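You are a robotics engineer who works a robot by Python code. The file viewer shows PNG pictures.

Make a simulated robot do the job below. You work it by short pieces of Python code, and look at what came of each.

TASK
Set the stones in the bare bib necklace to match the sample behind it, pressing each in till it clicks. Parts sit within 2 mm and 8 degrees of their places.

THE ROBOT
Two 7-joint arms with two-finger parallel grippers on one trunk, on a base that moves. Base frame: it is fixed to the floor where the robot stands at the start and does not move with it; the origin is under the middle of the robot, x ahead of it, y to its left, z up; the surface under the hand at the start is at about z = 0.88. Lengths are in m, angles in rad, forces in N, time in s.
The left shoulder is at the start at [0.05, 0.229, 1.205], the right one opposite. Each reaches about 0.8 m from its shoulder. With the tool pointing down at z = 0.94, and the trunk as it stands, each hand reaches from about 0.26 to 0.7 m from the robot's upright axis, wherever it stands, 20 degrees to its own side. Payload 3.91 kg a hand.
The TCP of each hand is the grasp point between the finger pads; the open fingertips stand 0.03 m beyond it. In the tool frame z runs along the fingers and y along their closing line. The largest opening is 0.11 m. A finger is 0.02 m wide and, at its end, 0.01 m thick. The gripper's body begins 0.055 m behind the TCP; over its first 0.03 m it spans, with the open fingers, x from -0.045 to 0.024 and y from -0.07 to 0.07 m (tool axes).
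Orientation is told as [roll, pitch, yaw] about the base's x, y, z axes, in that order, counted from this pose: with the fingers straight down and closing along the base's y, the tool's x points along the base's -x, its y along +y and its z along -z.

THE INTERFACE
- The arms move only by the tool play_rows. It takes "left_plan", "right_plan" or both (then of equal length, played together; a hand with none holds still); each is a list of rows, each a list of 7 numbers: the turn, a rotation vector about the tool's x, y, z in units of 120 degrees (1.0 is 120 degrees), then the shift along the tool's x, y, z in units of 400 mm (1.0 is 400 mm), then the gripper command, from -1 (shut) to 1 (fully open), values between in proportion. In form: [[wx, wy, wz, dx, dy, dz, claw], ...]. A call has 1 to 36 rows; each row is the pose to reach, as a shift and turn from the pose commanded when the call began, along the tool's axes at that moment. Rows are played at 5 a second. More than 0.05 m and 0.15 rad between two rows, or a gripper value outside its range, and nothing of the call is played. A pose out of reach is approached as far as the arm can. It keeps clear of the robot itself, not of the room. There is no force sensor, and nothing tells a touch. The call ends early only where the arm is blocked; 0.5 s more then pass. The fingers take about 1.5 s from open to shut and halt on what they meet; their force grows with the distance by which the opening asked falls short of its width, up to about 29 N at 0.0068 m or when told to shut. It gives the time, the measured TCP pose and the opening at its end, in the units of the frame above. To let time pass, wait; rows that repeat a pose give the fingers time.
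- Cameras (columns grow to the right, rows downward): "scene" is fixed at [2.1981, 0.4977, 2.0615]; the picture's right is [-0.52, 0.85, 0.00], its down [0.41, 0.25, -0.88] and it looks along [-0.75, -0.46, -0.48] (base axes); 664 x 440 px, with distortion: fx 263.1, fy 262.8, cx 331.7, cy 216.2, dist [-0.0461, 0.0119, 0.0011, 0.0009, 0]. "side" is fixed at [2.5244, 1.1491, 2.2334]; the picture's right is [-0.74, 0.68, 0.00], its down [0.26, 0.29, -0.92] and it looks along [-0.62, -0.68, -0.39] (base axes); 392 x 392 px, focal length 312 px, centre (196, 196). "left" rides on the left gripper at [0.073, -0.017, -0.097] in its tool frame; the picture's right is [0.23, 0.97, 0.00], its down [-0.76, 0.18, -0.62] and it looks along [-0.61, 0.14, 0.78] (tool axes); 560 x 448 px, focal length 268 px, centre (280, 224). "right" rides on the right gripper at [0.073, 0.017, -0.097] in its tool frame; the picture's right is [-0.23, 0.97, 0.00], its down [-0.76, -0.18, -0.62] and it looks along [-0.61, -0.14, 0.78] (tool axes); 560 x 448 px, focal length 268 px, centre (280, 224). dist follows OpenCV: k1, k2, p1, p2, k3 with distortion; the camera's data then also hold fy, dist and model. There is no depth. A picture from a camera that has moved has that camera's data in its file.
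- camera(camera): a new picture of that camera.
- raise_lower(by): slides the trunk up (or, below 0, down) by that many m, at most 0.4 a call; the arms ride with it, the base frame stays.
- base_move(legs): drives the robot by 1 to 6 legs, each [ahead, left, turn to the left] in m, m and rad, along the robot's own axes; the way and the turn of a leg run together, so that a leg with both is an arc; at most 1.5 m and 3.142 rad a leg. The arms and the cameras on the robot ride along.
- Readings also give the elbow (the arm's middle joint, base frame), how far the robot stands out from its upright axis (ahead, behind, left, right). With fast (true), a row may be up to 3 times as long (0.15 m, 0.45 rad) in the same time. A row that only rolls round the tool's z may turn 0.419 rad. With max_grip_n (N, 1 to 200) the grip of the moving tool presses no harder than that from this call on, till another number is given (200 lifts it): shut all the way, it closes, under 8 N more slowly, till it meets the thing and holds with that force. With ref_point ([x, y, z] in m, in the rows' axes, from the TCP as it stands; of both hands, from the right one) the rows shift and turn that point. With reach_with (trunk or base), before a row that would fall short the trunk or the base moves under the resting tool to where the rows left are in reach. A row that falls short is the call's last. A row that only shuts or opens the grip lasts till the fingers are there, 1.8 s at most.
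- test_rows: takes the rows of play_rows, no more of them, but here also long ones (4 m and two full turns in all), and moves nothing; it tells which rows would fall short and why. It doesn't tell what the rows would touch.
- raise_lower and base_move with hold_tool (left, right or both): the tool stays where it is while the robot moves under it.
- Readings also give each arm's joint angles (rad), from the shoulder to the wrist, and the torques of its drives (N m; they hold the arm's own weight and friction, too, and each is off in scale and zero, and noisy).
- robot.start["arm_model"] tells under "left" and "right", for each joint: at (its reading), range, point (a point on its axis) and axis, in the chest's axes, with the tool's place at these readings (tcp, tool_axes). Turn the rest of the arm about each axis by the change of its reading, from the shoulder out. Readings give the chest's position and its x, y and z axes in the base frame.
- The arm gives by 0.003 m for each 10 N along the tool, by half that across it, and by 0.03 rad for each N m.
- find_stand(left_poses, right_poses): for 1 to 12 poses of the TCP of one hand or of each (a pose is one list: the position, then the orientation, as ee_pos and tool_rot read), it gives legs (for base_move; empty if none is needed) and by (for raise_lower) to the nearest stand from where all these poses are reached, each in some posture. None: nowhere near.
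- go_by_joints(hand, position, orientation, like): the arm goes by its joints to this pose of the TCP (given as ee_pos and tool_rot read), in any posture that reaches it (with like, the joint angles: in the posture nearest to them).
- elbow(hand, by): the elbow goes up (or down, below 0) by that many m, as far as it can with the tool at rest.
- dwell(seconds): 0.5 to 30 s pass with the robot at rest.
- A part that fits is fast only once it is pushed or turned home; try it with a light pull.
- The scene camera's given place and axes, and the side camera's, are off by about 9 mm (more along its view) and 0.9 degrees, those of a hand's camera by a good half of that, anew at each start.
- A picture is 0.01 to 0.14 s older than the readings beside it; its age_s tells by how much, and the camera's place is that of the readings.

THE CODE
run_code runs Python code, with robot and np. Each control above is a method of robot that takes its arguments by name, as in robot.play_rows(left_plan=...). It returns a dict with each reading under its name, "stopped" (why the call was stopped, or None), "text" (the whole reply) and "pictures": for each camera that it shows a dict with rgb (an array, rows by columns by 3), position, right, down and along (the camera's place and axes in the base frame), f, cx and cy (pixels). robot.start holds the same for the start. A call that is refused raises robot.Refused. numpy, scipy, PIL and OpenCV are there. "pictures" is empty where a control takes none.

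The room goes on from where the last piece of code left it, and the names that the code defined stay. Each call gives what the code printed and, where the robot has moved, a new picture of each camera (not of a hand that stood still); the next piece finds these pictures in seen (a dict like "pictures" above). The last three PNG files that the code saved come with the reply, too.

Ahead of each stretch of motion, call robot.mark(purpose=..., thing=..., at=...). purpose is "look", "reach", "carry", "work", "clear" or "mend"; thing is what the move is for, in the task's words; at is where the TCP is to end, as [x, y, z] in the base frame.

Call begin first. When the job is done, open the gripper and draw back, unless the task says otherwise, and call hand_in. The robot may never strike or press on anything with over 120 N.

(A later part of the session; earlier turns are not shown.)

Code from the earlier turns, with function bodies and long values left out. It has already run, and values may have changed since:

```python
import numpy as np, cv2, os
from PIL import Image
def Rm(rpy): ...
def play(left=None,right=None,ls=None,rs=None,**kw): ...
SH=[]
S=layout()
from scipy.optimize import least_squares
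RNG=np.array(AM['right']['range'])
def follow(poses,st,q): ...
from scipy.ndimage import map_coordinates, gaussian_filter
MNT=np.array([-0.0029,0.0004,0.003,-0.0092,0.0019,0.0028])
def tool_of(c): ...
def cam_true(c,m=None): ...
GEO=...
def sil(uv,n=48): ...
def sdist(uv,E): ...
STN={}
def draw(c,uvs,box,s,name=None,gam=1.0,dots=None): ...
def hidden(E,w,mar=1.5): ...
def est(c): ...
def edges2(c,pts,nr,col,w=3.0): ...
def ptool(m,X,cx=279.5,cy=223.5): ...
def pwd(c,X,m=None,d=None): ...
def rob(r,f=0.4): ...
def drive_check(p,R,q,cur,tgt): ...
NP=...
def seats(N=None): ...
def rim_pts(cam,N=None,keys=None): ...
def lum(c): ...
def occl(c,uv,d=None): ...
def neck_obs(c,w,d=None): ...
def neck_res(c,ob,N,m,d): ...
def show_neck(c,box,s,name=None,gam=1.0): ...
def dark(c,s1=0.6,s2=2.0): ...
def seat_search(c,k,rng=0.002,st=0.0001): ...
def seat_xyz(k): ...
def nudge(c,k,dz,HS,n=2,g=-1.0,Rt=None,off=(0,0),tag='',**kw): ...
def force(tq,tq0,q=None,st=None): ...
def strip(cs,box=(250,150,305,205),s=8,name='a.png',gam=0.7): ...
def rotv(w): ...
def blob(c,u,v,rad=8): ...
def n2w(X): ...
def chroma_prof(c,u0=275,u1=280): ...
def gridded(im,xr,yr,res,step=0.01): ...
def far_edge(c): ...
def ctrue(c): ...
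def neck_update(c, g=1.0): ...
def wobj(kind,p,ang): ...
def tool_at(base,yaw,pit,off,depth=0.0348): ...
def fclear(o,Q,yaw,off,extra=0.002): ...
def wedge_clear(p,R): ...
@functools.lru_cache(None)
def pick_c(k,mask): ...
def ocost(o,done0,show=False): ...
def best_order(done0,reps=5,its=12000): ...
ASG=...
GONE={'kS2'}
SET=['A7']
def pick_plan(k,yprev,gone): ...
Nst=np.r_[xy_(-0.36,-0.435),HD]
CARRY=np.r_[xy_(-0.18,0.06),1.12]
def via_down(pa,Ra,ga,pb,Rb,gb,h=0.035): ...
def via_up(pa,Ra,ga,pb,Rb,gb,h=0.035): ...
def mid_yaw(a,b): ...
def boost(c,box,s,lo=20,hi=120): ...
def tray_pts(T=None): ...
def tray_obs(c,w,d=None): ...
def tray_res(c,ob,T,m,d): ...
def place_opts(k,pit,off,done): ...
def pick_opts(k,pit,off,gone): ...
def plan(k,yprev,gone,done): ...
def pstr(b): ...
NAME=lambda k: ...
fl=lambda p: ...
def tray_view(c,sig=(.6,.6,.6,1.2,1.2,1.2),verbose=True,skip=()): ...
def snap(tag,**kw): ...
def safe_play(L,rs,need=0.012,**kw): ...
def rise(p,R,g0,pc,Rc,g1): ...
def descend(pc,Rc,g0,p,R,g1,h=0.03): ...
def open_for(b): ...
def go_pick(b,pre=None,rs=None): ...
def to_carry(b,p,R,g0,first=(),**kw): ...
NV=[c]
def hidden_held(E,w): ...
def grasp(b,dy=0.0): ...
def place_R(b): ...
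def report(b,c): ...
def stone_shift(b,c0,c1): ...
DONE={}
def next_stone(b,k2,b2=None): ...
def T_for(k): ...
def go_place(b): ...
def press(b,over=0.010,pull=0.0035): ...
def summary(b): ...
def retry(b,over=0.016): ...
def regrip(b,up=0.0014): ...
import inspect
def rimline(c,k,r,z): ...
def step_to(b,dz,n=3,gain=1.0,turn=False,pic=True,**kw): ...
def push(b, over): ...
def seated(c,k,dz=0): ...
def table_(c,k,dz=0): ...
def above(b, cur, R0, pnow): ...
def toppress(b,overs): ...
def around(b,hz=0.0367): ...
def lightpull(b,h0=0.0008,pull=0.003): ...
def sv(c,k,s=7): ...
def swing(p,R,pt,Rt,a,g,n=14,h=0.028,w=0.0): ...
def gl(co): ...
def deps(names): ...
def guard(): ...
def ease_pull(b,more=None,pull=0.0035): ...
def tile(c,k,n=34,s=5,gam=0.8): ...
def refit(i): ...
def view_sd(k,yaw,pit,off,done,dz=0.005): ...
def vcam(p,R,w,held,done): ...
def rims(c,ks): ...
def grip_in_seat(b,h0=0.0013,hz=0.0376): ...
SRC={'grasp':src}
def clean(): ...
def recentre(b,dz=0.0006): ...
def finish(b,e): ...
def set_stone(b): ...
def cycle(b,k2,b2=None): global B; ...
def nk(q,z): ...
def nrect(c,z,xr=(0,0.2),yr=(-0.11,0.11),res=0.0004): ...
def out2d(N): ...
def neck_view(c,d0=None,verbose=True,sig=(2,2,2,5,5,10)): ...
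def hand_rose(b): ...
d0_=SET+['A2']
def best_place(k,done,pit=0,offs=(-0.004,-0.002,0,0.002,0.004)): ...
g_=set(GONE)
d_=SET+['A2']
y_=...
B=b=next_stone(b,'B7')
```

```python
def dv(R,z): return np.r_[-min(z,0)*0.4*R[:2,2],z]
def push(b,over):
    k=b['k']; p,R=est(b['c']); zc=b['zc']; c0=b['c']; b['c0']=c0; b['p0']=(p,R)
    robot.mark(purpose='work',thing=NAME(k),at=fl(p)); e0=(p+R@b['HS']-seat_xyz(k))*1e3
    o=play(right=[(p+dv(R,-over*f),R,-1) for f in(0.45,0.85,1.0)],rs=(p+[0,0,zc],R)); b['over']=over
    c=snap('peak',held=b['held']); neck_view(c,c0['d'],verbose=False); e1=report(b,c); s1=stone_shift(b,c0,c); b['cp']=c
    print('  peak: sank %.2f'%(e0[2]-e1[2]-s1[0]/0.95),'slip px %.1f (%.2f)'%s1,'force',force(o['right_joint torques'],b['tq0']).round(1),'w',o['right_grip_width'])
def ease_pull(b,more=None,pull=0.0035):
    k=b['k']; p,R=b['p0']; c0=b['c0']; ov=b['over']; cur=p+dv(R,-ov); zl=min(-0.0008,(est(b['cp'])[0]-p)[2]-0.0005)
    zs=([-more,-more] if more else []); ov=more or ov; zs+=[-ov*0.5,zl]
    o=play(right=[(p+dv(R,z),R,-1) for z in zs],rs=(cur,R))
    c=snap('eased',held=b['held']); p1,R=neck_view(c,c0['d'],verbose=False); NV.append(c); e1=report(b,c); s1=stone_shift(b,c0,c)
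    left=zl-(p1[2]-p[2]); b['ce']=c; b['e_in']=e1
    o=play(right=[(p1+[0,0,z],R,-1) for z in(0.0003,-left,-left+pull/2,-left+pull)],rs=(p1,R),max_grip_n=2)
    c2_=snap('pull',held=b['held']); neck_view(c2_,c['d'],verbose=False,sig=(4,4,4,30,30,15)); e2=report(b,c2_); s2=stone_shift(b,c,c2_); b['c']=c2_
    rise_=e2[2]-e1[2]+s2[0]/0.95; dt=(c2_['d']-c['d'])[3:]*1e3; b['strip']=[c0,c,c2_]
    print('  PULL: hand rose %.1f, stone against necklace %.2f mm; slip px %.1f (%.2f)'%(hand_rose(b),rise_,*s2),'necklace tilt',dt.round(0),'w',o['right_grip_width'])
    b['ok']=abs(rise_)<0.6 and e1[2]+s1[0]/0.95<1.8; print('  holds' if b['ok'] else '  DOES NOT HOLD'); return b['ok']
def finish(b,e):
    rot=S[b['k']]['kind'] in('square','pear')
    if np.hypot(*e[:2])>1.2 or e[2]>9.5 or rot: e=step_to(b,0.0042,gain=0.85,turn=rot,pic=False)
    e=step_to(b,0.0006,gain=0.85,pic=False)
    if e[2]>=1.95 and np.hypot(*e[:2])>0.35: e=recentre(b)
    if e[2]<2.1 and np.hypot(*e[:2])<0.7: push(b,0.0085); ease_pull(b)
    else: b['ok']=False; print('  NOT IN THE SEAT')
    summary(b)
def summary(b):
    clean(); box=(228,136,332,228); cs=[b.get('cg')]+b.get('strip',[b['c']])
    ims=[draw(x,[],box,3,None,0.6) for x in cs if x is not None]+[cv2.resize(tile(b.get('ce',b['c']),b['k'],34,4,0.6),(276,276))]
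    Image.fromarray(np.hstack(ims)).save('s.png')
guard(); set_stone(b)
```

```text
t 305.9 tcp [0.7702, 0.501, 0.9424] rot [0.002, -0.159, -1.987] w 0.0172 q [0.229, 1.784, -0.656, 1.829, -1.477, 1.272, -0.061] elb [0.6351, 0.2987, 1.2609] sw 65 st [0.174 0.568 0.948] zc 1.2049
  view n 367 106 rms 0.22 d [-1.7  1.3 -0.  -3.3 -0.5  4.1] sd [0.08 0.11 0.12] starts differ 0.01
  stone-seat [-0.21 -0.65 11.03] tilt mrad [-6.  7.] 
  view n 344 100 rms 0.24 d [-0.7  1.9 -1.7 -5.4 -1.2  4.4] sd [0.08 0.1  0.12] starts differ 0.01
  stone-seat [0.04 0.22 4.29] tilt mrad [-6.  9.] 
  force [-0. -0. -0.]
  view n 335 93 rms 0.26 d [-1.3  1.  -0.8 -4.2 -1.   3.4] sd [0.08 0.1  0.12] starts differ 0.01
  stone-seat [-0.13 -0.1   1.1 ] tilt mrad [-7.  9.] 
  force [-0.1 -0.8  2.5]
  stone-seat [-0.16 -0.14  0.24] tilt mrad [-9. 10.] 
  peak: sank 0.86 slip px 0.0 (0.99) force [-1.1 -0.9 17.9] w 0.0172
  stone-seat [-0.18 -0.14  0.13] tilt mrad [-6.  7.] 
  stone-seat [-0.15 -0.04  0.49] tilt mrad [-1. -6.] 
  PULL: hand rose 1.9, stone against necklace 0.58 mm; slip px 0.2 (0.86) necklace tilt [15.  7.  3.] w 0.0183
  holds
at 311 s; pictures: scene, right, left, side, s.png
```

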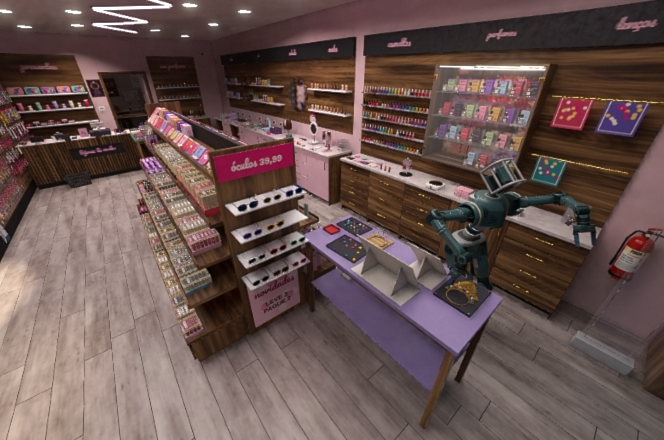

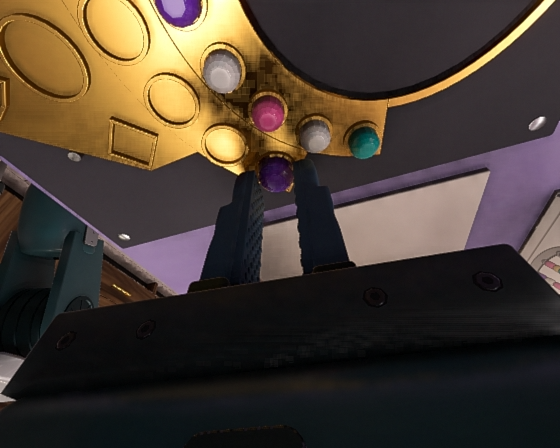

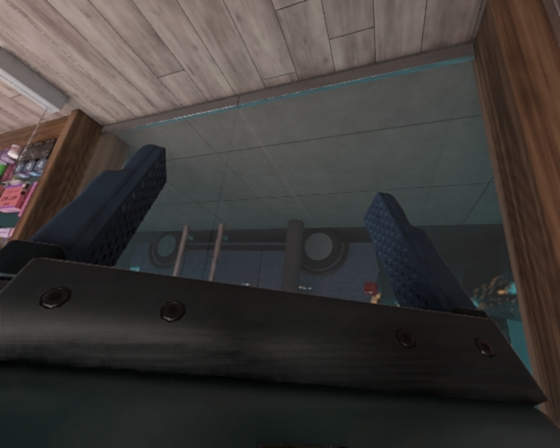

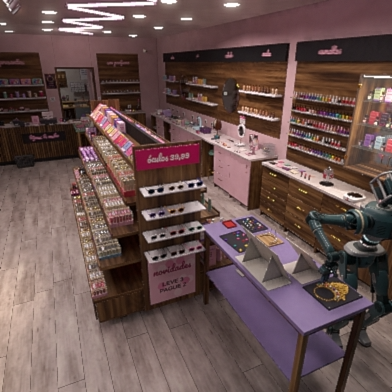

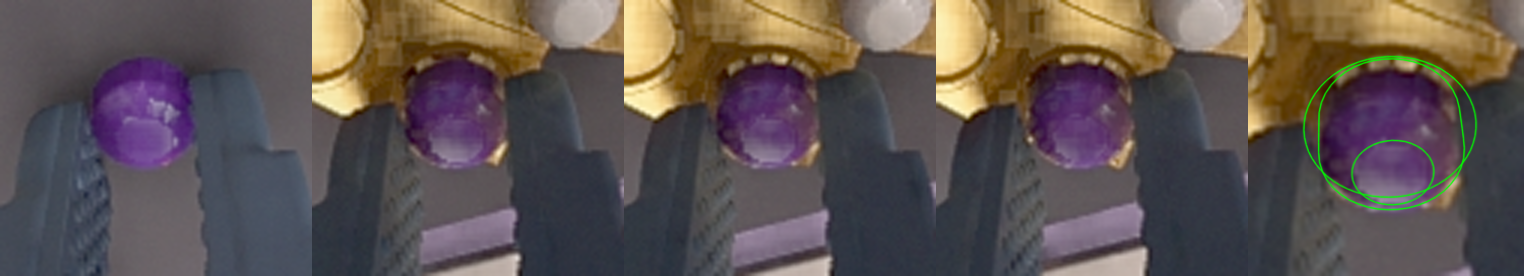

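```python
def plan2(k,yprev,gone,done,opts,yr=None):
    best=None
    for pit,off in opts:
        A=pick_opts(k,pit,off,gone); Bp=place_opts(k,pit,off,done)
        if yr is not None and len(Bp): Bp=Bp[(np.degrees(Bp[:,0])>=yr[0])&(np.degrees(Bp[:,0])<=yr[1])]
        if not len(A) or not len(Bp): continue
        C=A[:,1,None]+Bp[None,:,1]+0.08*abs(A[:,0,None]-yprev)+0.1*abs(A[:,0,None]-Bp[None,:,0])+1.0*abs(pit)+20*abs(off)
        i,j=np.unravel_index(C.argmin(),C.shape)
        if best is None or C[i,j]<best['cost']: best=dict(k=k,cost=C[i,j],pit=pit,off=off,yp=A[i,0],y=Bp[j,0],fp=A[i,2],wp=A[i,3],nv=A[i,4],f=Bp[j,2],w=Bp[j,3])
    return best
OALL=[(0,-0.004),(0,-0.0025),(0,0),(0,0.0025),(0,0.004),(-0.14,-0.002),(-0.14,0.001),(-0.14,0.0035),(0.1,0),(0.1,0.003),(0.1,-0.003)]
for yr in((-230,-150),(-110,0)):
    g_=set(GONE); d_=SET+['B7']; y_=b['y']
    for kk in ['B6','B5','B4','B3','B2','B1']:
        q=plan2(kk,y_,g_,d_,OALL[:8],yr if kk in('B6','B5','B4') else None)
        if q is None: print(kk,None)
        else: print(pstr(q),view_sd(kk,q['y'],q['pit'],q['off'],d_)[0].round(2),'%.2f'%q['cost']); y_=q['y']
        g_.add(ASG[kk]); d_.append(kk)
    print()
```

```text
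B6 tM2 pit 0.00 off 4.0 | pick yaw -216 finger 8.4 stand 172 seen 5 | place yaw -213 finger 5.8 stand 17 [0.07 0.1  0.25] 0.70
B5 kM2 pit 0.00 off 4.0 | pick yaw -224 finger 12.2 stand 102 seen 3 | place yaw -225 finger 7.1 stand 34 [0.05 0.06 0.15] 0.15
B4 None
B3 kM1 pit 0.00 off -4.0 | pick yaw -81 finger 28.0 stand 109 seen 4 | place yaw -75 finger 5.7 stand 105 [0.05 0.05 0.1 ] 0.36
B2 tM1 pit 0.00 off -4.0 | pick yaw -36 finger 6.4 stand 44 seen 2 | place yaw -87 finger 5.1 stand 138 [0.07 0.07 0.15] 0.45
B1 pM1 pit 0.00 off -4.0 | pick yaw -14 finger 5.4 stand 162 seen 0 | place yaw -102 finger 4.6 stand 169 [0.13 0.11 0.27] 0.91

B6 tM2 pit -0.14 off -2.0 | pick yaw -51 finger 12.1 stand 168 seen 5 | place yaw -42 finger 5.4 stand 21 [0.07 0.04 0.17] 0.54
B5 kM2 pit 0.00 off -4.0 | pick yaw -44 finger 12.2 stand 102 seen 6 | place yaw -48 finger 7.8 stand 35 [0.05 0.04 0.13] 0.12
B4 yM pit -0.14 off -2.0 | pick yaw -284 finger 1.3 stand 22 seen 2 | place yaw -60 finger 5.4 stand 80 [0.04 0.04 0.08] 2.31
B3 kM1 pit 0.00 off -4.0 | pick yaw -74 finger 26.5 stand 116 seen 4 | place yaw -75 finger 5.7 stand 105 [0.05 0.05 0.1 ] 0.17
B2 tM1 pit 0.00 off -4.0 | pick yaw -36 finger 6.4 stand 44 seen 2 | place yaw -87 finger 5.1 stand 138 [0.07 0.07 0.15] 0.45
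B1 pM1 pit 0.00 off -4.0 | pick yaw -14 finger 5.4 stand 162 seen 0 | place yaw -102 finger 4.6 stand 169 [0.13 0.11 0.27] 0.91
at 311 s; pictures: none, as the robot has not moved
```

```python
src=inspect.getsource(place_opts).replace('np.arange(-225,-5,3)','np.arange(-291,-5,3)').replace('-3.95<y','-5.1<y').replace('range(-6,2)','range(-7,2)'); SRC['place_opts']=src; exec(src)
g_=set(GONE); d_=SET+['B7']; y_=b['y']
for kk in ['B6','B5','B4','B3','B2','B1','C2','C3','C1']:
    q=plan2(kk,y_,g_,d_,OALL[:8] if kk[0]=='B' else OALL[:5],(-300,-150) if kk in('B6','B5','B4') else None)
    if q is None: print(kk,None)
    else:
        pp,RR=tool_at(seat_xyz(kk),q['y'],q['pit'],q['off'])
        print(pstr(q),view_sd(kk,q['y'],q['pit'],q['off'],d_)[0].round(2),'%.2f'%q['cost']); y_=q['y']
    g_.add(ASG[kk]); d_.append(kk)
print(CARRY,RNG)
```

```text
B6 tM2 pit 0.00 off 4.0 | pick yaw -216 finger 8.4 stand 172 seen 5 | place yaw -213 finger 5.8 stand 17 [0.07 0.1  0.25] 0.70
B5 kM2 pit 0.00 off 4.0 | pick yaw -224 finger 12.2 stand 102 seen 3 | place yaw -225 finger 7.1 stand 34 [0.05 0.06 0.15] 0.15
B4 yM pit -0.14 off 3.5 | pick yaw -284 finger 1.3 stand 16 seen 1 | place yaw -240 finger 5.2 stand 38 [0.06 0.06 0.11] 2.23
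B3 kM1 pit 0.00 off 4.0 | pick yaw -254 finger 26.5 stand 122 seen 5 | place yaw -255 finger 5.7 stand 76 [0.05 0.05 0.08] 0.17
B2 tM1 pit 0.00 off 4.0 | pick yaw -201 finger 11.6 stand 43 seen 1 | place yaw -267 finger 5.1 stand 99 [0.06 0.06 0.12] 0.49
B1 pM1 pit 0.00 off 4.0 | pick yaw -194 finger 5.4 stand 162 seen 0 | place yaw -282 finger 4.6 stand 121 [0.07 0.07 0.18] 0.91
C2 big pit 0.00 off 0.0 | pick yaw -239 finger 7.2 stand 209 seen 3 | place yaw -228 finger 9.2 stand 66 [0.06 0.06 0.18] 0.15
C3 sq2 pit 0.00 off 0.0 | pick yaw -202 finger 10.7 stand 58 seen 3 | place yaw -153 finger 5.7 stand 36 [0.07 0.1  0.14] 0.22
C1 sq1 pit 0.00 off 0.0 | pick yaw -270 finger 34.6 stand 19 seen 1 | place yaw -243 finger 5.6 stand 94 [0.09 0.07 0.14] 0.77
[0.70544689 0.58026387 1.12      ] [[-1.15192  2.96706]
 [-0.40143  2.56563]
 [-2.56563  2.56563]
 [ 0.03491  2.51327]
 [-2.86234  2.86234]
 [-2.00713  2.00713]
 [-3.00197  3.00197]]
at 311 s; pictures: none, as the robot has not moved
```

```python
def precheck(q):
    pt,Rt=tool_at(seat_xyz(q['k']),q['y'],q['pit'],q['off'],0.0365); Rc=Rm([0,q['pit'],mid_yaw(q['yp'],q['y'])])
    R1=Rm([0,0,np.radians(-111)]); qq=np.array([-0.2,1.9,-0.37,1.69,-1.3,1.1,-0.25])
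    L=[(CARRY,Rm([0,q['pit'],y]),-1) for y in np.linspace(np.radians(-111),mid_yaw(q['yp'],q['y']),12)]
    qq=follow(L,Nst,qq)[0]; T=T_for(q['k']); dc=drive_check(CARRY,Rc,qq,Nst,T)
    r=follow(descend(CARRY,Rc,-1,pt+[0,0,0.007],Rt,-1,0.025),Nst,qq); print('  precheck: q',r[0].round(2),'err %.4f hand %.3f arm %.3f'%r[1:4],'drive',dc)
    return r[1]<0.002 and r[2]>0.013 and r[3]>0.013 and dc[0]>0.036
q=plan2('B6',b['y'],GONE,SET+['B7'],OALL[:5],(-300,-150)); ok=precheck(q); assert ok
guard(); clean(); B=b=next_stone(b,'B6',q); os.remove('c.png'); grasp(b); clean(); e=go_place(b)
```

```text
precheck: q [-0.39  2.26 -0.48  1.96 -1.    0.58  1.55] err 0.0001 hand 0.019 arm 0.087 drive (np.float64(0.094), np.float64(0.204), np.float64(-0.373))
necklace shift mm [-0.4  0.1] yaw mrad 6.2 tip [-0.8 -0.9]
B6 tM2 pit 0.00 off 4.0 | pick yaw -216 finger 8.4 stand 172 seen 5 | place yaw -213 finger 5.8 stand 17
  view n 58 83 rms 0.17 d [-0.2 -1.1 -1.4 -2.   0.5  2.2] sd [0.95 0.98 0.51] starts differ 0.00
t 321.3 tcp [0.7014, -0.2928, 0.9302] rot [-0.002, 0.003, 2.508] w 0.0287 q [0.353, 1.838, -0.981, 1.442, -1.19, 1.019, 1.157] elb [0.4654, -0.4074, 1.2725] sw 53 st [ 0.016 -0.121  0.936] zc 1.2054
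  tray view ['sq1', 'rM', 'kM1', 'tM2', 'rS', 'big'] 21 rms 0.30 d [ 0.4  0.5  0.2  0.6 -0.3  1.6] sd [0.09 0.08 0.14]
  stone in tool [ 3.91 -1.41 47.21] wanted [ 4.   0.  46.5]
  local [ 0.03 -0.06]
  tray view ['sq1', 'rM', 'kM1', 'rS', 'big'] 19 rms 0.35 d [-0.3 -1.2  0.4  0.7 -0.3  2. ] sd [0.08 0.08 0.13]
  width 0.0174 by map [ 4.77  0.12 34.41]
  by outline [ 4.7  -0.2  34.41] 29
t 331.7 tcp [0.7564, 0.5286, 0.9368] rot [0.001, -0.005, 2.563] w 0.0174 q [0.14, 1.859, -0.639, 1.934, -1.449, 1.019, 1.744] elb [0.634, 0.3008, 1.2825] sw 60 st [0.174 0.562 0.95 ] zc 1.2047
  view n 142 86 rms 0.21 d [-0.7 -1.2 -1.  -2.9 -1.7  6.6] sd [0.15 0.12 0.25] starts differ 0.02
  stone-seat [ 1.06 -2.52  7.33] tilt mrad [-3. -3.]
at 332 s; pictures: scene, right, left, side, a.png
```

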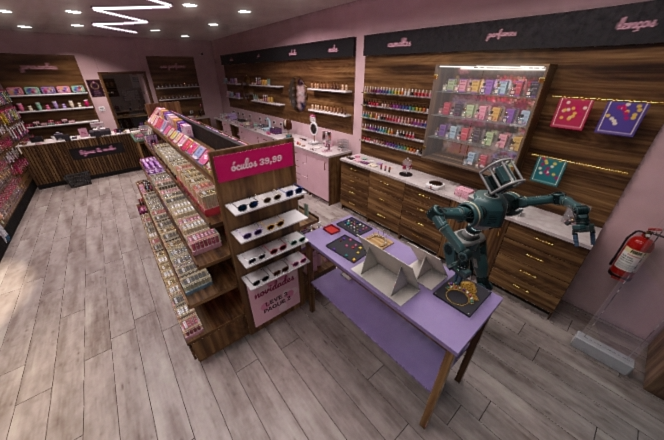

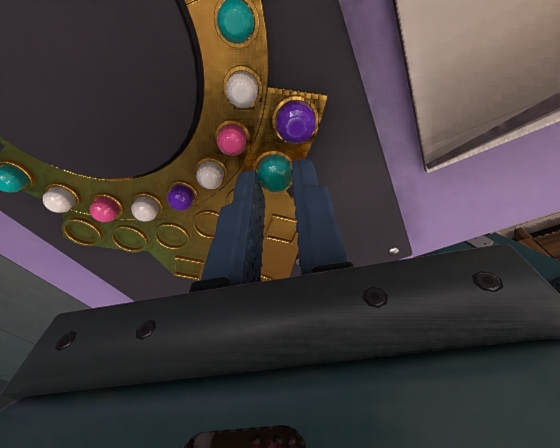

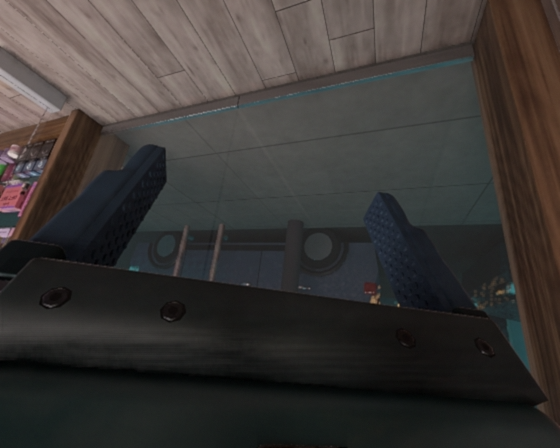

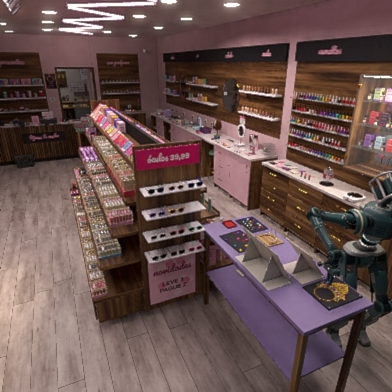

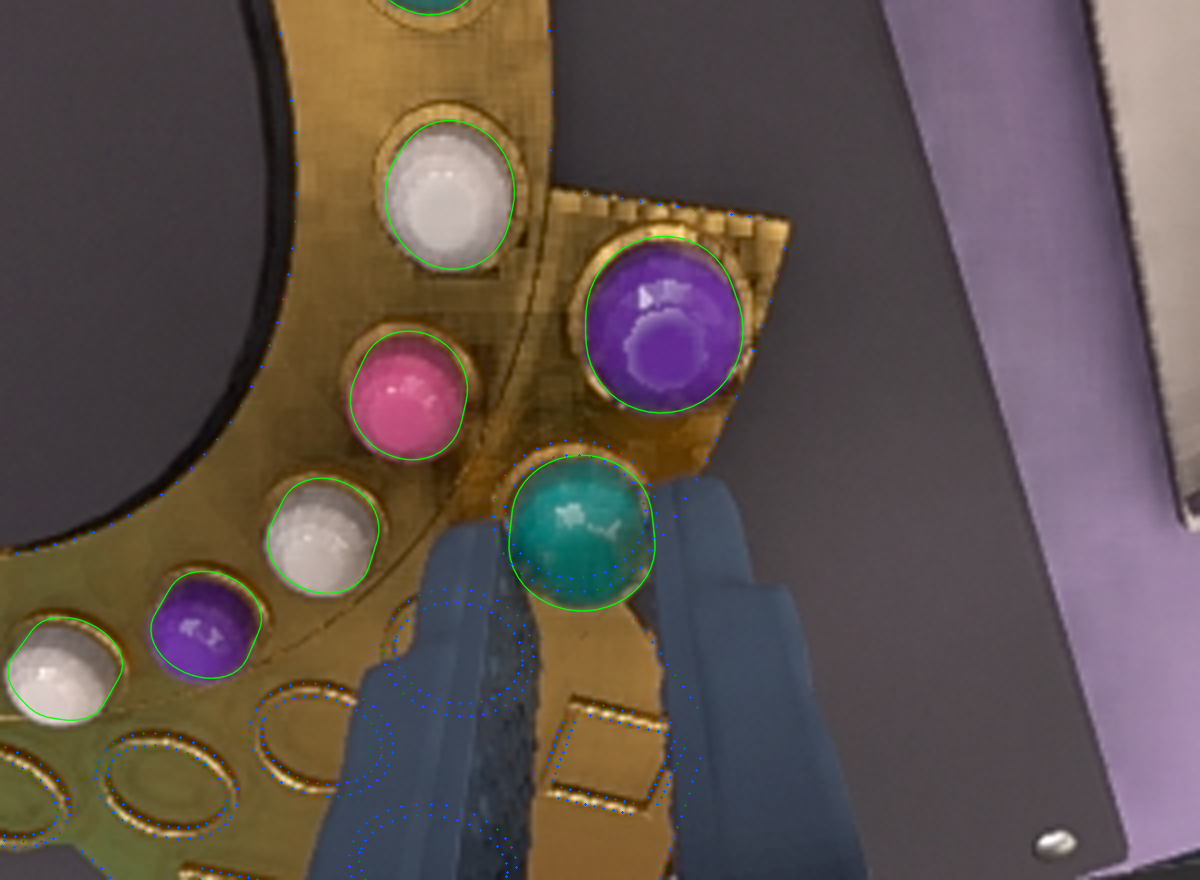

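```python
COL={kk:STN[ASG[kk]]['col'] for kk in ASG}; COL.update(A7='pink',A6='white',A5='purple')
SP={'small':[0.0,7.2,0.8,9.6,10.9],'medium':[0.0,7.2,0.8,9.9,11.3],'big':[0.0,7.2,0.8,10.5,12.4]}
TT=np.linspace(0,2*np.pi,48,endpoint=False); CC=np.c_[np.cos(TT),np.sin(TT)]
def dome(k,P=None,se=None):
    kind=S[k]['kind']; P=(P or SP)[kind]; r=GEO[kind][0]+P[0]*1e-3; xy=(se or seats())[k][0]; z=NP['z']-NP['h']
    return np.vstack([np.c_[xy+CC*r*f,np.full(48,z+h*1e-3)] for f,h in((1,2.5),(1,P[1]),(P[2],P[3]),(0.55,P[4]))])
def set_obs(c,w,d):
    out=[]; se=seats(); cam=cam_true(c)['position']
    ks=[k for k in c.get('set',()) if S[k]['kind'] in SP]; DM={k:dome(k,None,se) for k in ks}
    UV={k:pwd(c,X,None,d) for k,X in DM.items() if ((X-cam)@c['along']).min()>0.04}
    for k,uv in UV.items():
        if COL[k]=='yellow': continue
        pts,nr=sil(uv,28); idx=(nr@uv.T).argmax(1); ok=(idx>=48)&~hidden(pts+2.5*nr,c['w'],2)&~hidden(pts,c['w'],2)
        if c.get('held') is not None: ok&=sdist(ptool(MNT,c['held']),pts)>4
        for j,u2 in UV.items():
            if j!=k and abs(u2.mean(0)-uv.mean(0)).max()<80: ok&=sdist(u2,pts)>4
        if ok.sum()<4: continue
        E,kk=edges2(c,pts[ok],nr[ok],'x',w)
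        if kk.sum()>=4: out.append((k,idx[ok][kk],E[kk],nr[ok][kk]))
    return out
def set_res(c,so,d,P=None):
    se=seats(); return np.concatenate([((E-pwd(c,dome(k,P,se)[i],None,d))*n).sum(1) for k,i,E,n in so]) if so else np.zeros(0)
ids=[i for i,c in enumerate(SH) if c['h']=='right' and c['tag'] in('hover','near') and tool_of(c)[0][1]>0.4 and i>=49 and i<len(SH)-3][::2]; print(ids)
GV={i:refit(i) for i in ids}
for it in range(2):
    SO={i:set_obs(c,2.0,c['d']) for i,c in GV.items()}
    def f_(x):
        P={'small':list(x),'medium':[x[0],x[1],x[2],x[3]+0.3,x[4]+0.4]}
        return np.r_[rob(np.concatenate([set_res(GV[i],SO[i],GV[i]['d'],P) for i in GV])/0.6),(x-[0,7.2,0.8,9.6,10.9])/[0.3,1,0.05,1,0.5]]
    r_=least_squares(f_,np.array(SP['small'])); x=r_.x; SP['small']=list(x); SP['medium']=[x[0],x[1],x[2],x[3]+0.3,x[4]+0.4]; SP['big']=[x[0],x[1],x[2],x[3]+1,x[4]+1.5]
    print(x.round(2),np.sqrt(np.mean(r_.fun**2))*0.6,len(r_.fun))
for kk in SET:
    rr_=np.concatenate([set_res(GV[i],[s for s in SO[i] if s[0]==kk],GV[i]['d']) for i in GV]); 
    if len(rr_): print(kk,len(rr_),'%.2f %.2f'%(np.median(rr_),rr_.std()),end=' | ')
c=b['c']; so=set_obs(c,2.0,c['d']); print(); print([(s[0],len(s[1]),round(float(np.median(set_res(c,[s],c['d']))),2)) for s in so])
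```

```text
[49, 60, 64, 79, 81, 96, 98, 109, 116, 118, 133, 146, 148, 160, 172, 174, 186]
[ 0.04  7.57  0.75 10.42 10.9 ] 0.310342578949706 482
[ 0.03  7.64  0.75 10.41 10.9 ] 0.3203502042011848 475
A7 112 -0.11 0.34 | A6 117 0.11 0.40 | A5 130 -0.13 0.55 | A4 39 0.16 0.50 | A1 41 0.07 0.48 | A9 12 0.39 0.35 | A8 10 0.52 0.71 | A3 9 0.14 0.19 | 
[('A7', 14, 0.37), ('A6', 11, 1.31), ('A5', 14, 0.68), ('A4', 11, 1.43), ('A1', 5, 0.81), ('A9', 13, 0.19), ('A8', 15, 0.93), ('A3', 12, 0.87), ('B7', 10, 0.56)]
at 332 s; pictures: none, as the robot has not moved
```

```python
def neck_view(c,d0=None,verbose=True,sig=(2,2,2,5,5,10),wr=None,ws=0.9):
    d00=np.zeros(6) if d0 is None else np.array(d0); sig=np.array(sig,float); starts=[(d00.copy(),(4.0,2.5,1.5,1.2,1.0))]
    cam=cam_true(c)['position']; X,_=rim_pts(cam,None,[k for k in S if k not in c.get('set',())])
    if len(X): X=X[~occl(c,pwd(c,X,None,d00),d00)&((X-cam)@c['along']>0.03)]
    if wr is None:   # rims read true only where the plate is bright
        uv=pwd(c,X,None,d00) if len(X) else None
        lv=np.median(map_coordinates(gaussian_filter(lum(c),2),[uv[:,1],uv[:,0]],order=1)) if len(X) else 0; wr=float(np.clip((lv-70)/80,0.25,1)); c['lv']=lv
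    if len(X)>60:
        Dk=np.clip(dark(c),-0.1,0.15); g=np.arange(-0.0024,0.00241,0.0002); best=(-9,None)
        for dz in(-0.0016,-0.0008,0,0.0008,0.0016):
            G=np.stack(np.meshgrid(g,g,[dz],indexing='ij'),-1).reshape(-1,3); uv=pwd(c,X[None,::2]-G[:,None],None,d00)
            sc=map_coordinates(Dk,[uv[...,1],uv[...,0]],order=1).mean(1); i=sc.argmax()
            if sc[i]>best[0]: best=(sc[i],G[i])
        starts.append((d00+np.r_[best[1],0,0,0],(2.5,1.5,1.2,1.0,1.0)))
    res=[]
    for j,(d,wl) in enumerate(starts):
        for w in wl:
            ob=neck_obs(c,w,d); so=set_obs(c,max(w,2.0),d) if ws and w<2 else []; se=seats(); SX=[(dome(k,None,se)[i],E,n) for k,i,E,n in so]
            if j==0 and w>2: ob=(ob[0],None,ob[2])
            if ob[1] is not None: ob=(ob[0],ob[1][:4]+(ob[1][4]*wr,),ob[2])
            r=least_squares(lambda a:np.r_[rob(np.concatenate([neck_res(c,ob,NP,MNT,a*1e-3)]+[((E-pwd(c,Xs,None,a*1e-3))*n).sum(1)*ws for Xs,E,n in SX])/0.6),a/sig],d*1e3); d=r.x*1e-3
        res.append((np.exp(-r.fun[:-6]**2).sum(),d,r,ob,sum(len(s[1]) for s in SX)))
    _,d,r,ob,ns=max(res,key=lambda t:t[0]); c['d']=d; sd=np.sqrt(np.diag(np.linalg.inv(r.jac.T@r.jac)))
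    if verbose: print('  view n',0 if ob[1] is None else len(ob[1][1]),len(ob[2][0]),ns,'wr %.2f rms %.2f'%(wr,np.sqrt(np.mean(r.fun**2))*0.6),'d',(d*1e3).round(1),'sd',sd[:3].round(2),'starts differ %.2f'%(np.abs(res[0][1]-res[-1][1])[:3].max()*1e3))
    return est(c)
c=b['c']
for kw_ in(dict(wr=1,ws=0),dict(wr=0.001,ws=0),dict(wr=0.001),dict(wr=1),dict()):
    neck_view(c,**kw_); report(b,c)
print(c['lv'])
for kk in('A9','A8','A3','A2','B7'):
    d_=DONE[kk]; cc=dict(d_['ce'])
    for kw_ in(dict(wr=1,ws=0),dict(wr=0.001),dict()):
        neck_view(cc,cc['d'],verbose=False,**kw_); p_,R_=est(cc); print(kk,((p_+R_@d_['HS']-seat_xyz(kk))*1e3).round(2),end=' ')
    print(cc['lv'])
show_neck(c,(130,40,430,260),4,'a.png',0.8);
```

```text
view n 142 86 0 wr 1.00 rms 0.21 d [-0.7 -1.2 -1.  -2.9 -1.7  6.6] sd [0.15 0.12 0.25] starts differ 0.02
  stone-seat [ 1.06 -2.52  7.33] tilt mrad [-3. -3.] 
  view n 139 84 0 wr 0.00 rms 0.13 d [-0.6 -1.3 -0.7 -2.  -1.2  5.9] sd [0.2  0.17 0.38] starts differ 0.02
  stone-seat [ 1.07 -2.55  7.63] tilt mrad [-2. -4.] 
  view n 119 87 109 wr 0.00 rms 0.24 d [-0.8 -1.2 -1.9 -3.8 -2.8  7.5] sd [0.14 0.1  0.24] starts differ 0.00
  stone-seat [ 0.98 -2.52  6.42] tilt mrad [-4. -2.] 
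  view n 137 87 113 wr 1.00 rms 0.30 d [-0.5 -1.3 -1.5  1.4  4.3  6.1] sd [0.11 0.08 0.2 ] starts differ 0.02
  stone-seat [ 1.01 -2.44  6.72] tilt mrad [ 3. -8.] 
  view n 133 88 108 wr 0.25 rms 0.25 d [-0.7 -1.2 -1.8 -2.  -0.6  6.9] sd [0.13 0.09 0.23] starts differ 0.02
  stone-seat [ 0.99 -2.49  6.49] tilt mrad [-1. -4.] 
68.45769696678475
A9 [-0.16 -0.09  0.28] A9 [ 0.05 -0.06  0.36] A9 [-0.08 -0.07  0.32] 104.30026165476062
A8 [-0.04  0.2   0.62] A8 [0.09 0.25 0.67] A8 [-0.04  0.21  0.64] 176.7411170362925
A3 [-0.27 -0.32 -0.07] A3 [-0.26 -0.34  0.05] A3 [-0.26 -0.33 -0.03] 103.9384889227289
A2 [0.24 0.17 0.93] A2 [0.29 0.16 0.9 ] A2 [0.27 0.16 0.9 ] 106.27800189744657
B7 [-0.16 -0.14  0.14] B7 [-0.05 -0.12  0.14] B7 [-0.1  -0.14  0.11] 117.31553928379778
at 332 s; pictures: a.png
```

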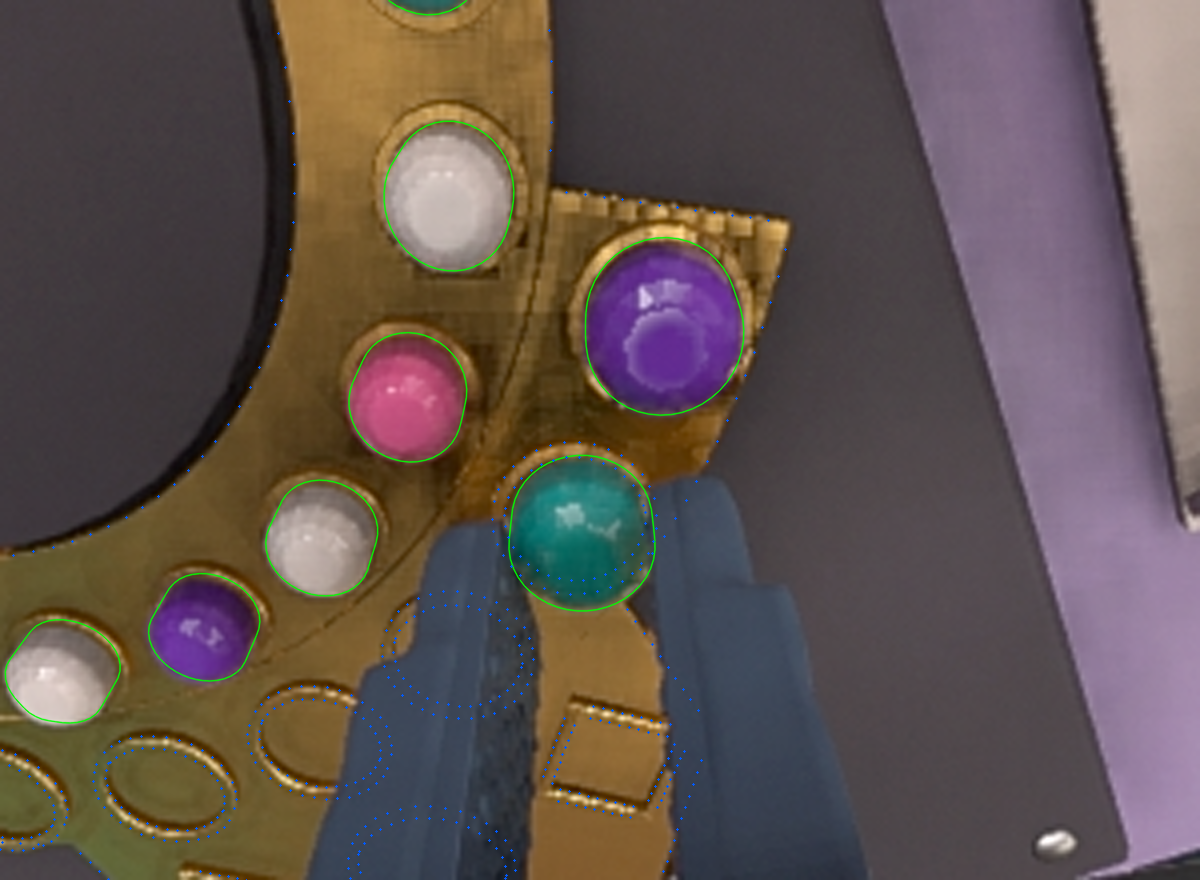

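```python
neck_view.__defaults__=(None,True,(2,2,2,5,5,10),None,0.5)
guard(); neck_view(b['c']); e=report(b,b['c']); finish(b,e)
```

```text
view n 135 91 115 wr 0.25 rms 0.21 d [-0.7 -1.2 -1.5 -2.9 -0.1  7.5] sd [0.16 0.12 0.28] starts differ 0.02
  stone-seat [ 1.01 -2.52  6.82] tilt mrad [-1. -3.] 
  view n 151 82 112 wr 0.25 rms 0.20 d [ 0.6 -2.2 -0.9 -2.4 -1.3  4.3] sd [0.16 0.11 0.29] starts differ 0.03
  stone-seat [-0.47  0.29  4.83] tilt mrad [-1. -5.] 
  force [-0. -0. -0.]
  view n 150 79 98 wr 0.25 rms 0.20 d [ 0.7 -2.4 -1.3 -0.5 -3.   9.9] sd [0.15 0.11 0.3 ] starts differ 0.01
  stone-seat [-0.04  0.    0.22] tilt mrad [-4. -4.] 
  force [-1.  -0.2  2.9]
  stone-seat [0.07 0.16 0.25] tilt mrad [-8. -3.] 
  peak: sank 0.18 slip px -0.2 (0.97) force [-4.1  0.7 19.8] w 0.0174
  stone-seat [ 0.11  0.14 -0.07] tilt mrad [-3. -4.] 
  stone-seat [-0.06  0.13 -0.32] tilt mrad [-10. -20.] 
  PULL: hand rose 1.5, stone against necklace -0.35 mm; slip px -0.1 (0.98) necklace tilt [15. -4. -1.] w 0.0187
  holds
at 336 s; pictures: scene, right, side, s.png
```

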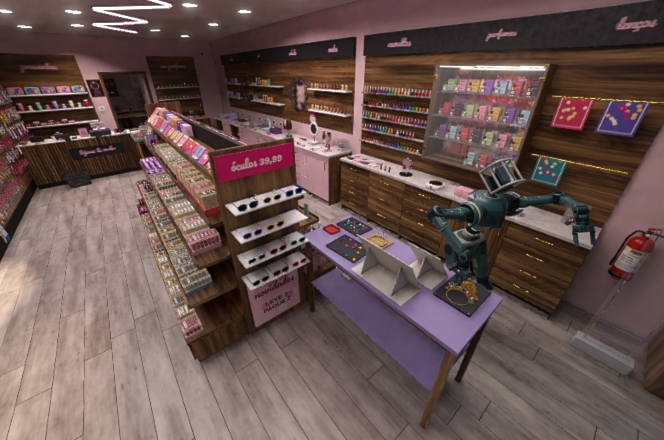

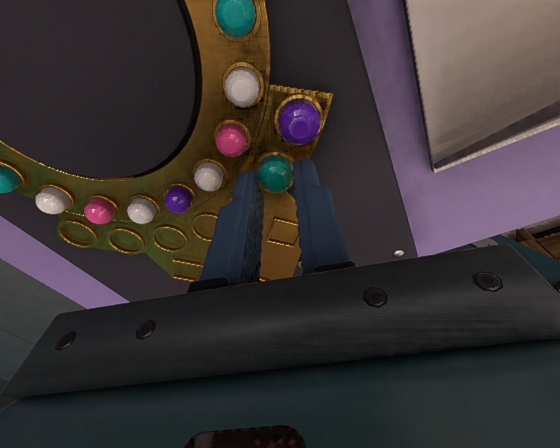

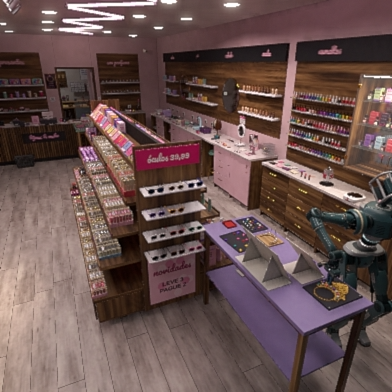

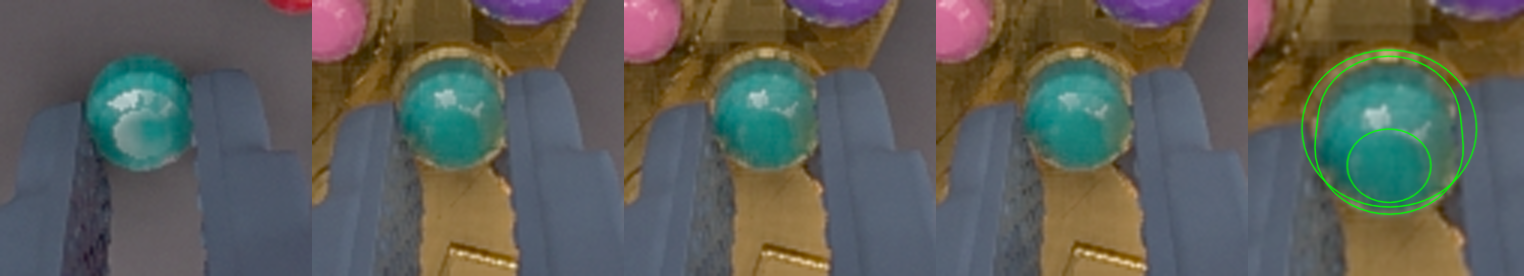

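```python
def go(b,kk,opts,yr=None):
    global B
    guard(); q=plan2(kk,b['y'],GONE,SET+[b['k']],opts,yr); assert precheck(q),pstr(q)
    B=q; next_stone(b,kk,q); grasp(q); set_stone(q); return q
b=go(b,'B5',OALL[:5],(-300,-150))
```

```text
precheck: q [-0.49  2.31 -0.37  1.94 -0.96  0.57  1.8 ] err 0.0001 hand 0.035 arm 0.111 drive (np.float64(0.103), np.float64(0.214), np.float64(-0.407))
necklace shift mm [-0.9  0.3] yaw mrad 1.9 tip [-1.  0.]
B5 kM2 pit 0.00 off 4.0 | pick yaw -224 finger 12.2 stand 102 seen 3 | place yaw -225 finger 7.1 stand 34
  view n 12 129 78 wr 0.62 rms 0.18 d [-1.1 -0.9 -1.4  0.7 -1.7  2.4] sd [0.83 0.93 0.56] starts differ 0.03
t 345.7 tcp [0.6946, -0.1989, 0.932] rot [0.001, -0.002, 2.377] w 0.0294 q [0.307, 1.808, -0.888, 1.428, -1.222, 1.058, 1.328] elb [0.4592, -0.3259, 1.2629] sw 56 st [ 0.002 -0.046  0.939] zc 1.205
  tray view ['sq1', 'rM', 'kM2'] 32 rms 0.25 d [-0.4 -1.   0.1 -0.2  0.   1. ] sd [0.09 0.14 0.19]
  stone in tool [ 5.13 -2.03 48.29] wanted [ 4.   0.  46.5]
  local [-0.01  0.06]
  tray view ['sq1', 'rM'] 23 rms 0.35 d [ 0.2 -0.9  0.6 -0.  -0.2  0.7] sd [0.09 0.19 0.2 ]
  width 0.0175 by map [ 3.68  0.4  34.13]
  by outline [ 3.62 -0.2  34.13] 32
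t 355.7 tcp [0.7543, 0.5573, 0.936] rot [0.001, 0.0, 2.358] w 0.0175 q [-0.073, 1.796, -0.36, 1.979, -1.524, 1.087, 2.068] elb [0.6584, 0.3087, 1.265] sw 65 st [0.191 0.571 0.922] zc 1.2056
  view n 115 97 124 wr 0.25 rms 0.19 d [ 0.1 -1.5 -1.1 -1.9 -0.4  1.3] sd [0.14 0.12 0.21] starts differ 0.03
  stone-seat [-0.07 -3.43  7.1 ] tilt mrad [-4.  3.] 
  view n 128 97 114 wr 0.25 rms 0.18 d [-0.7 -1.8 -0.6 -2.5  0.5  2.6] sd [0.12 0.11 0.19] starts differ 0.01
  stone-seat [-0.57 -0.31  4.03] tilt mrad [-4.  2.] 
  force [-0. -0. -0.]
  view n 126 96 109 wr 0.25 rms 0.18 d [ 0.5 -1.9 -0.8 -2.  -1.   3.4] sd [0.11 0.11 0.18] starts differ 0.01
  stone-seat [ 0.19 -0.15  0.87] tilt mrad [-5.  2.] 
  force [ 0.8 -0.2  3.1]
  stone-seat [ 0.24 -0.12  0.78] tilt mrad [-7.  8.] 
  peak: sank 0.20 slip px -0.1 (0.99) force [-3.3 -3.4 19.6] w 0.0175
  stone-seat [ 0.24 -0.13  0.73] tilt mrad [-3.  2.] 
  stone-seat [ 0.23 -0.1   0.64] tilt mrad [-7. -7.] 
  PULL: hand rose 0.9, stone against necklace -0.08 mm; slip px 0.0 (0.99) necklace tilt [ 4. -8. -4.] w 0.0185
  holds
at 360 s; pictures: scene, right, left, side, s.png
```

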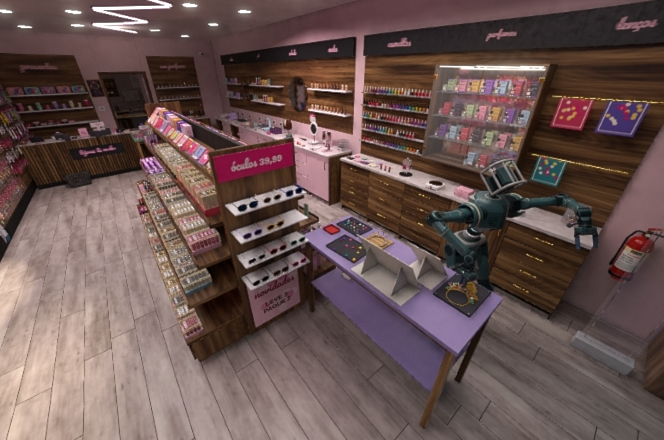

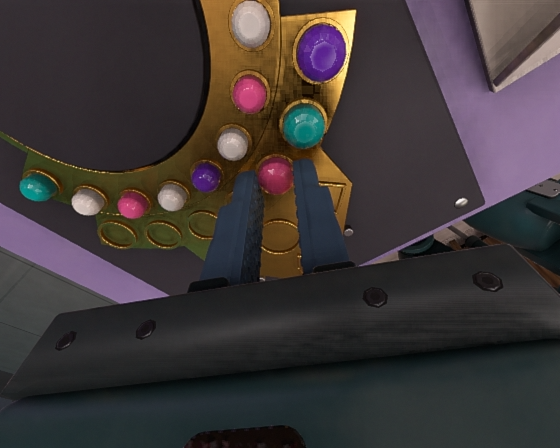

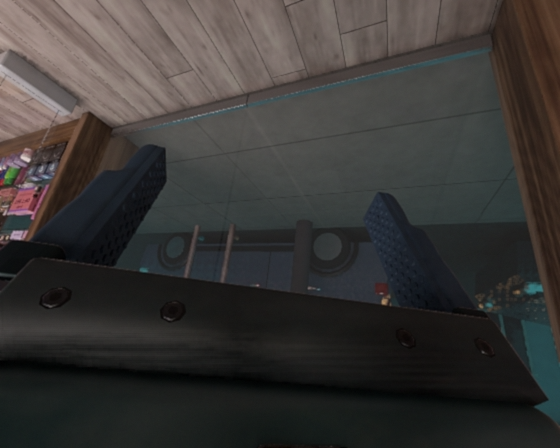

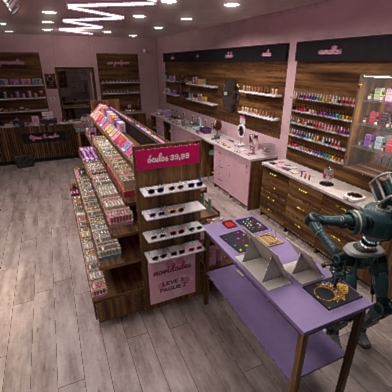

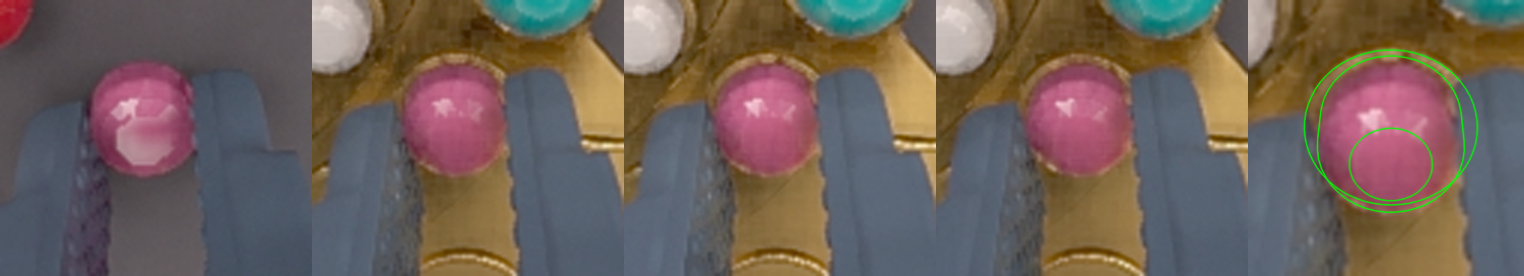

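```python
for o_ in((-0.14,0.001),(-0.14,0.002),(-0.18,0.002),(-0.18,0.003)):
    q=plan2('B4',b['y'],GONE,SET+['B5'],[o_],(-300,-150)); print(pstr(q) if q else None)
q=plan2('B4',b['y'],GONE,SET+['B5'],[(-0.18,0.003)],(-300,-150)); assert precheck(q) and q['f']>0.0035 and q['wp']>0.018
guard(); clean(); B=b=next_stone(b,'B4',q); os.remove('c.png')
```

```text
B4 yM pit -0.14 off 1.0 | pick yaw -284 finger 1.3 stand 19 seen 2 | place yaw -240 finger 2.6 stand 37
B4 yM pit -0.14 off 2.0 | pick yaw -284 finger 1.3 stand 18 seen 1 | place yaw -240 finger 3.6 stand 38
B4 yM pit -0.18 off 2.0 | pick yaw -284 finger 1.3 stand 22 seen 1 | place yaw -240 finger 3.3 stand 34
B4 yM pit -0.18 off 3.0 | pick yaw -284 finger 1.3 stand 21 seen 1 | place yaw -240 finger 4.3 stand 35
  precheck: q [-0.5   2.23 -0.34  1.83 -0.66  0.59  1.76] err 0.0002 hand 0.035 arm 0.096 drive (np.float64(0.059), np.float64(0.168), np.float64(-0.318))
necklace shift mm [-0.9  1. ] yaw mrad -0.7 tip [-0.9  1.1]
B4 yM pit -0.18 off 3.0 | pick yaw -284 finger 1.3 stand 21 seen 1 | place yaw -240 finger 4.3 stand 35
  view n 18 147 94 wr 0.52 rms 0.20 d [-2.3 -0.5 -1.4  1.1 -1.2 -3.8] sd [0.65 0.8  0.56] starts differ 0.04
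Traceback (most recent call last):
  File "code143", line 4, in <module>
    guard(); clean(); B=b=next_stone(b,'B4',q); os.remove('c.png')
                          ~~~~~~~~~~^^^^^^^^^^
  File "code61", line 10, in next_stone
    go_pick(b2); return b2
    ~~~~~~~^^^^
  File "code56", line 50, in go_pick
    safe_play(Ls[0] if cl_[0]>min(0.03,cl_[1]-0.002) else Ls[1],(p,R)); info()
    ~~~~~~~~~^^^^^^^^^^^^^^^^^^^^^^^^^^^^^^^^^^^^^^^^^^^^^^^^^^^^^^^^^
  File "code56", line 26, in safe_play
    if mc<need or ma<need or not t.startswith('every'): raise RuntimeError('not played: %s hand %.3f arm %.3f'%(t,mc,ma))
                                                        ^^^^^^^^^^^^^^^^^^^^^^^^^^^^^^^^^^^^^^^^^^^^^^^^^^^^^^^^^^^^^^^^^
RuntimeError: not played: every row is in reach hand 0.005 arm 0.037
at 368 s; pictures: scene, right, left, side, c.png
```

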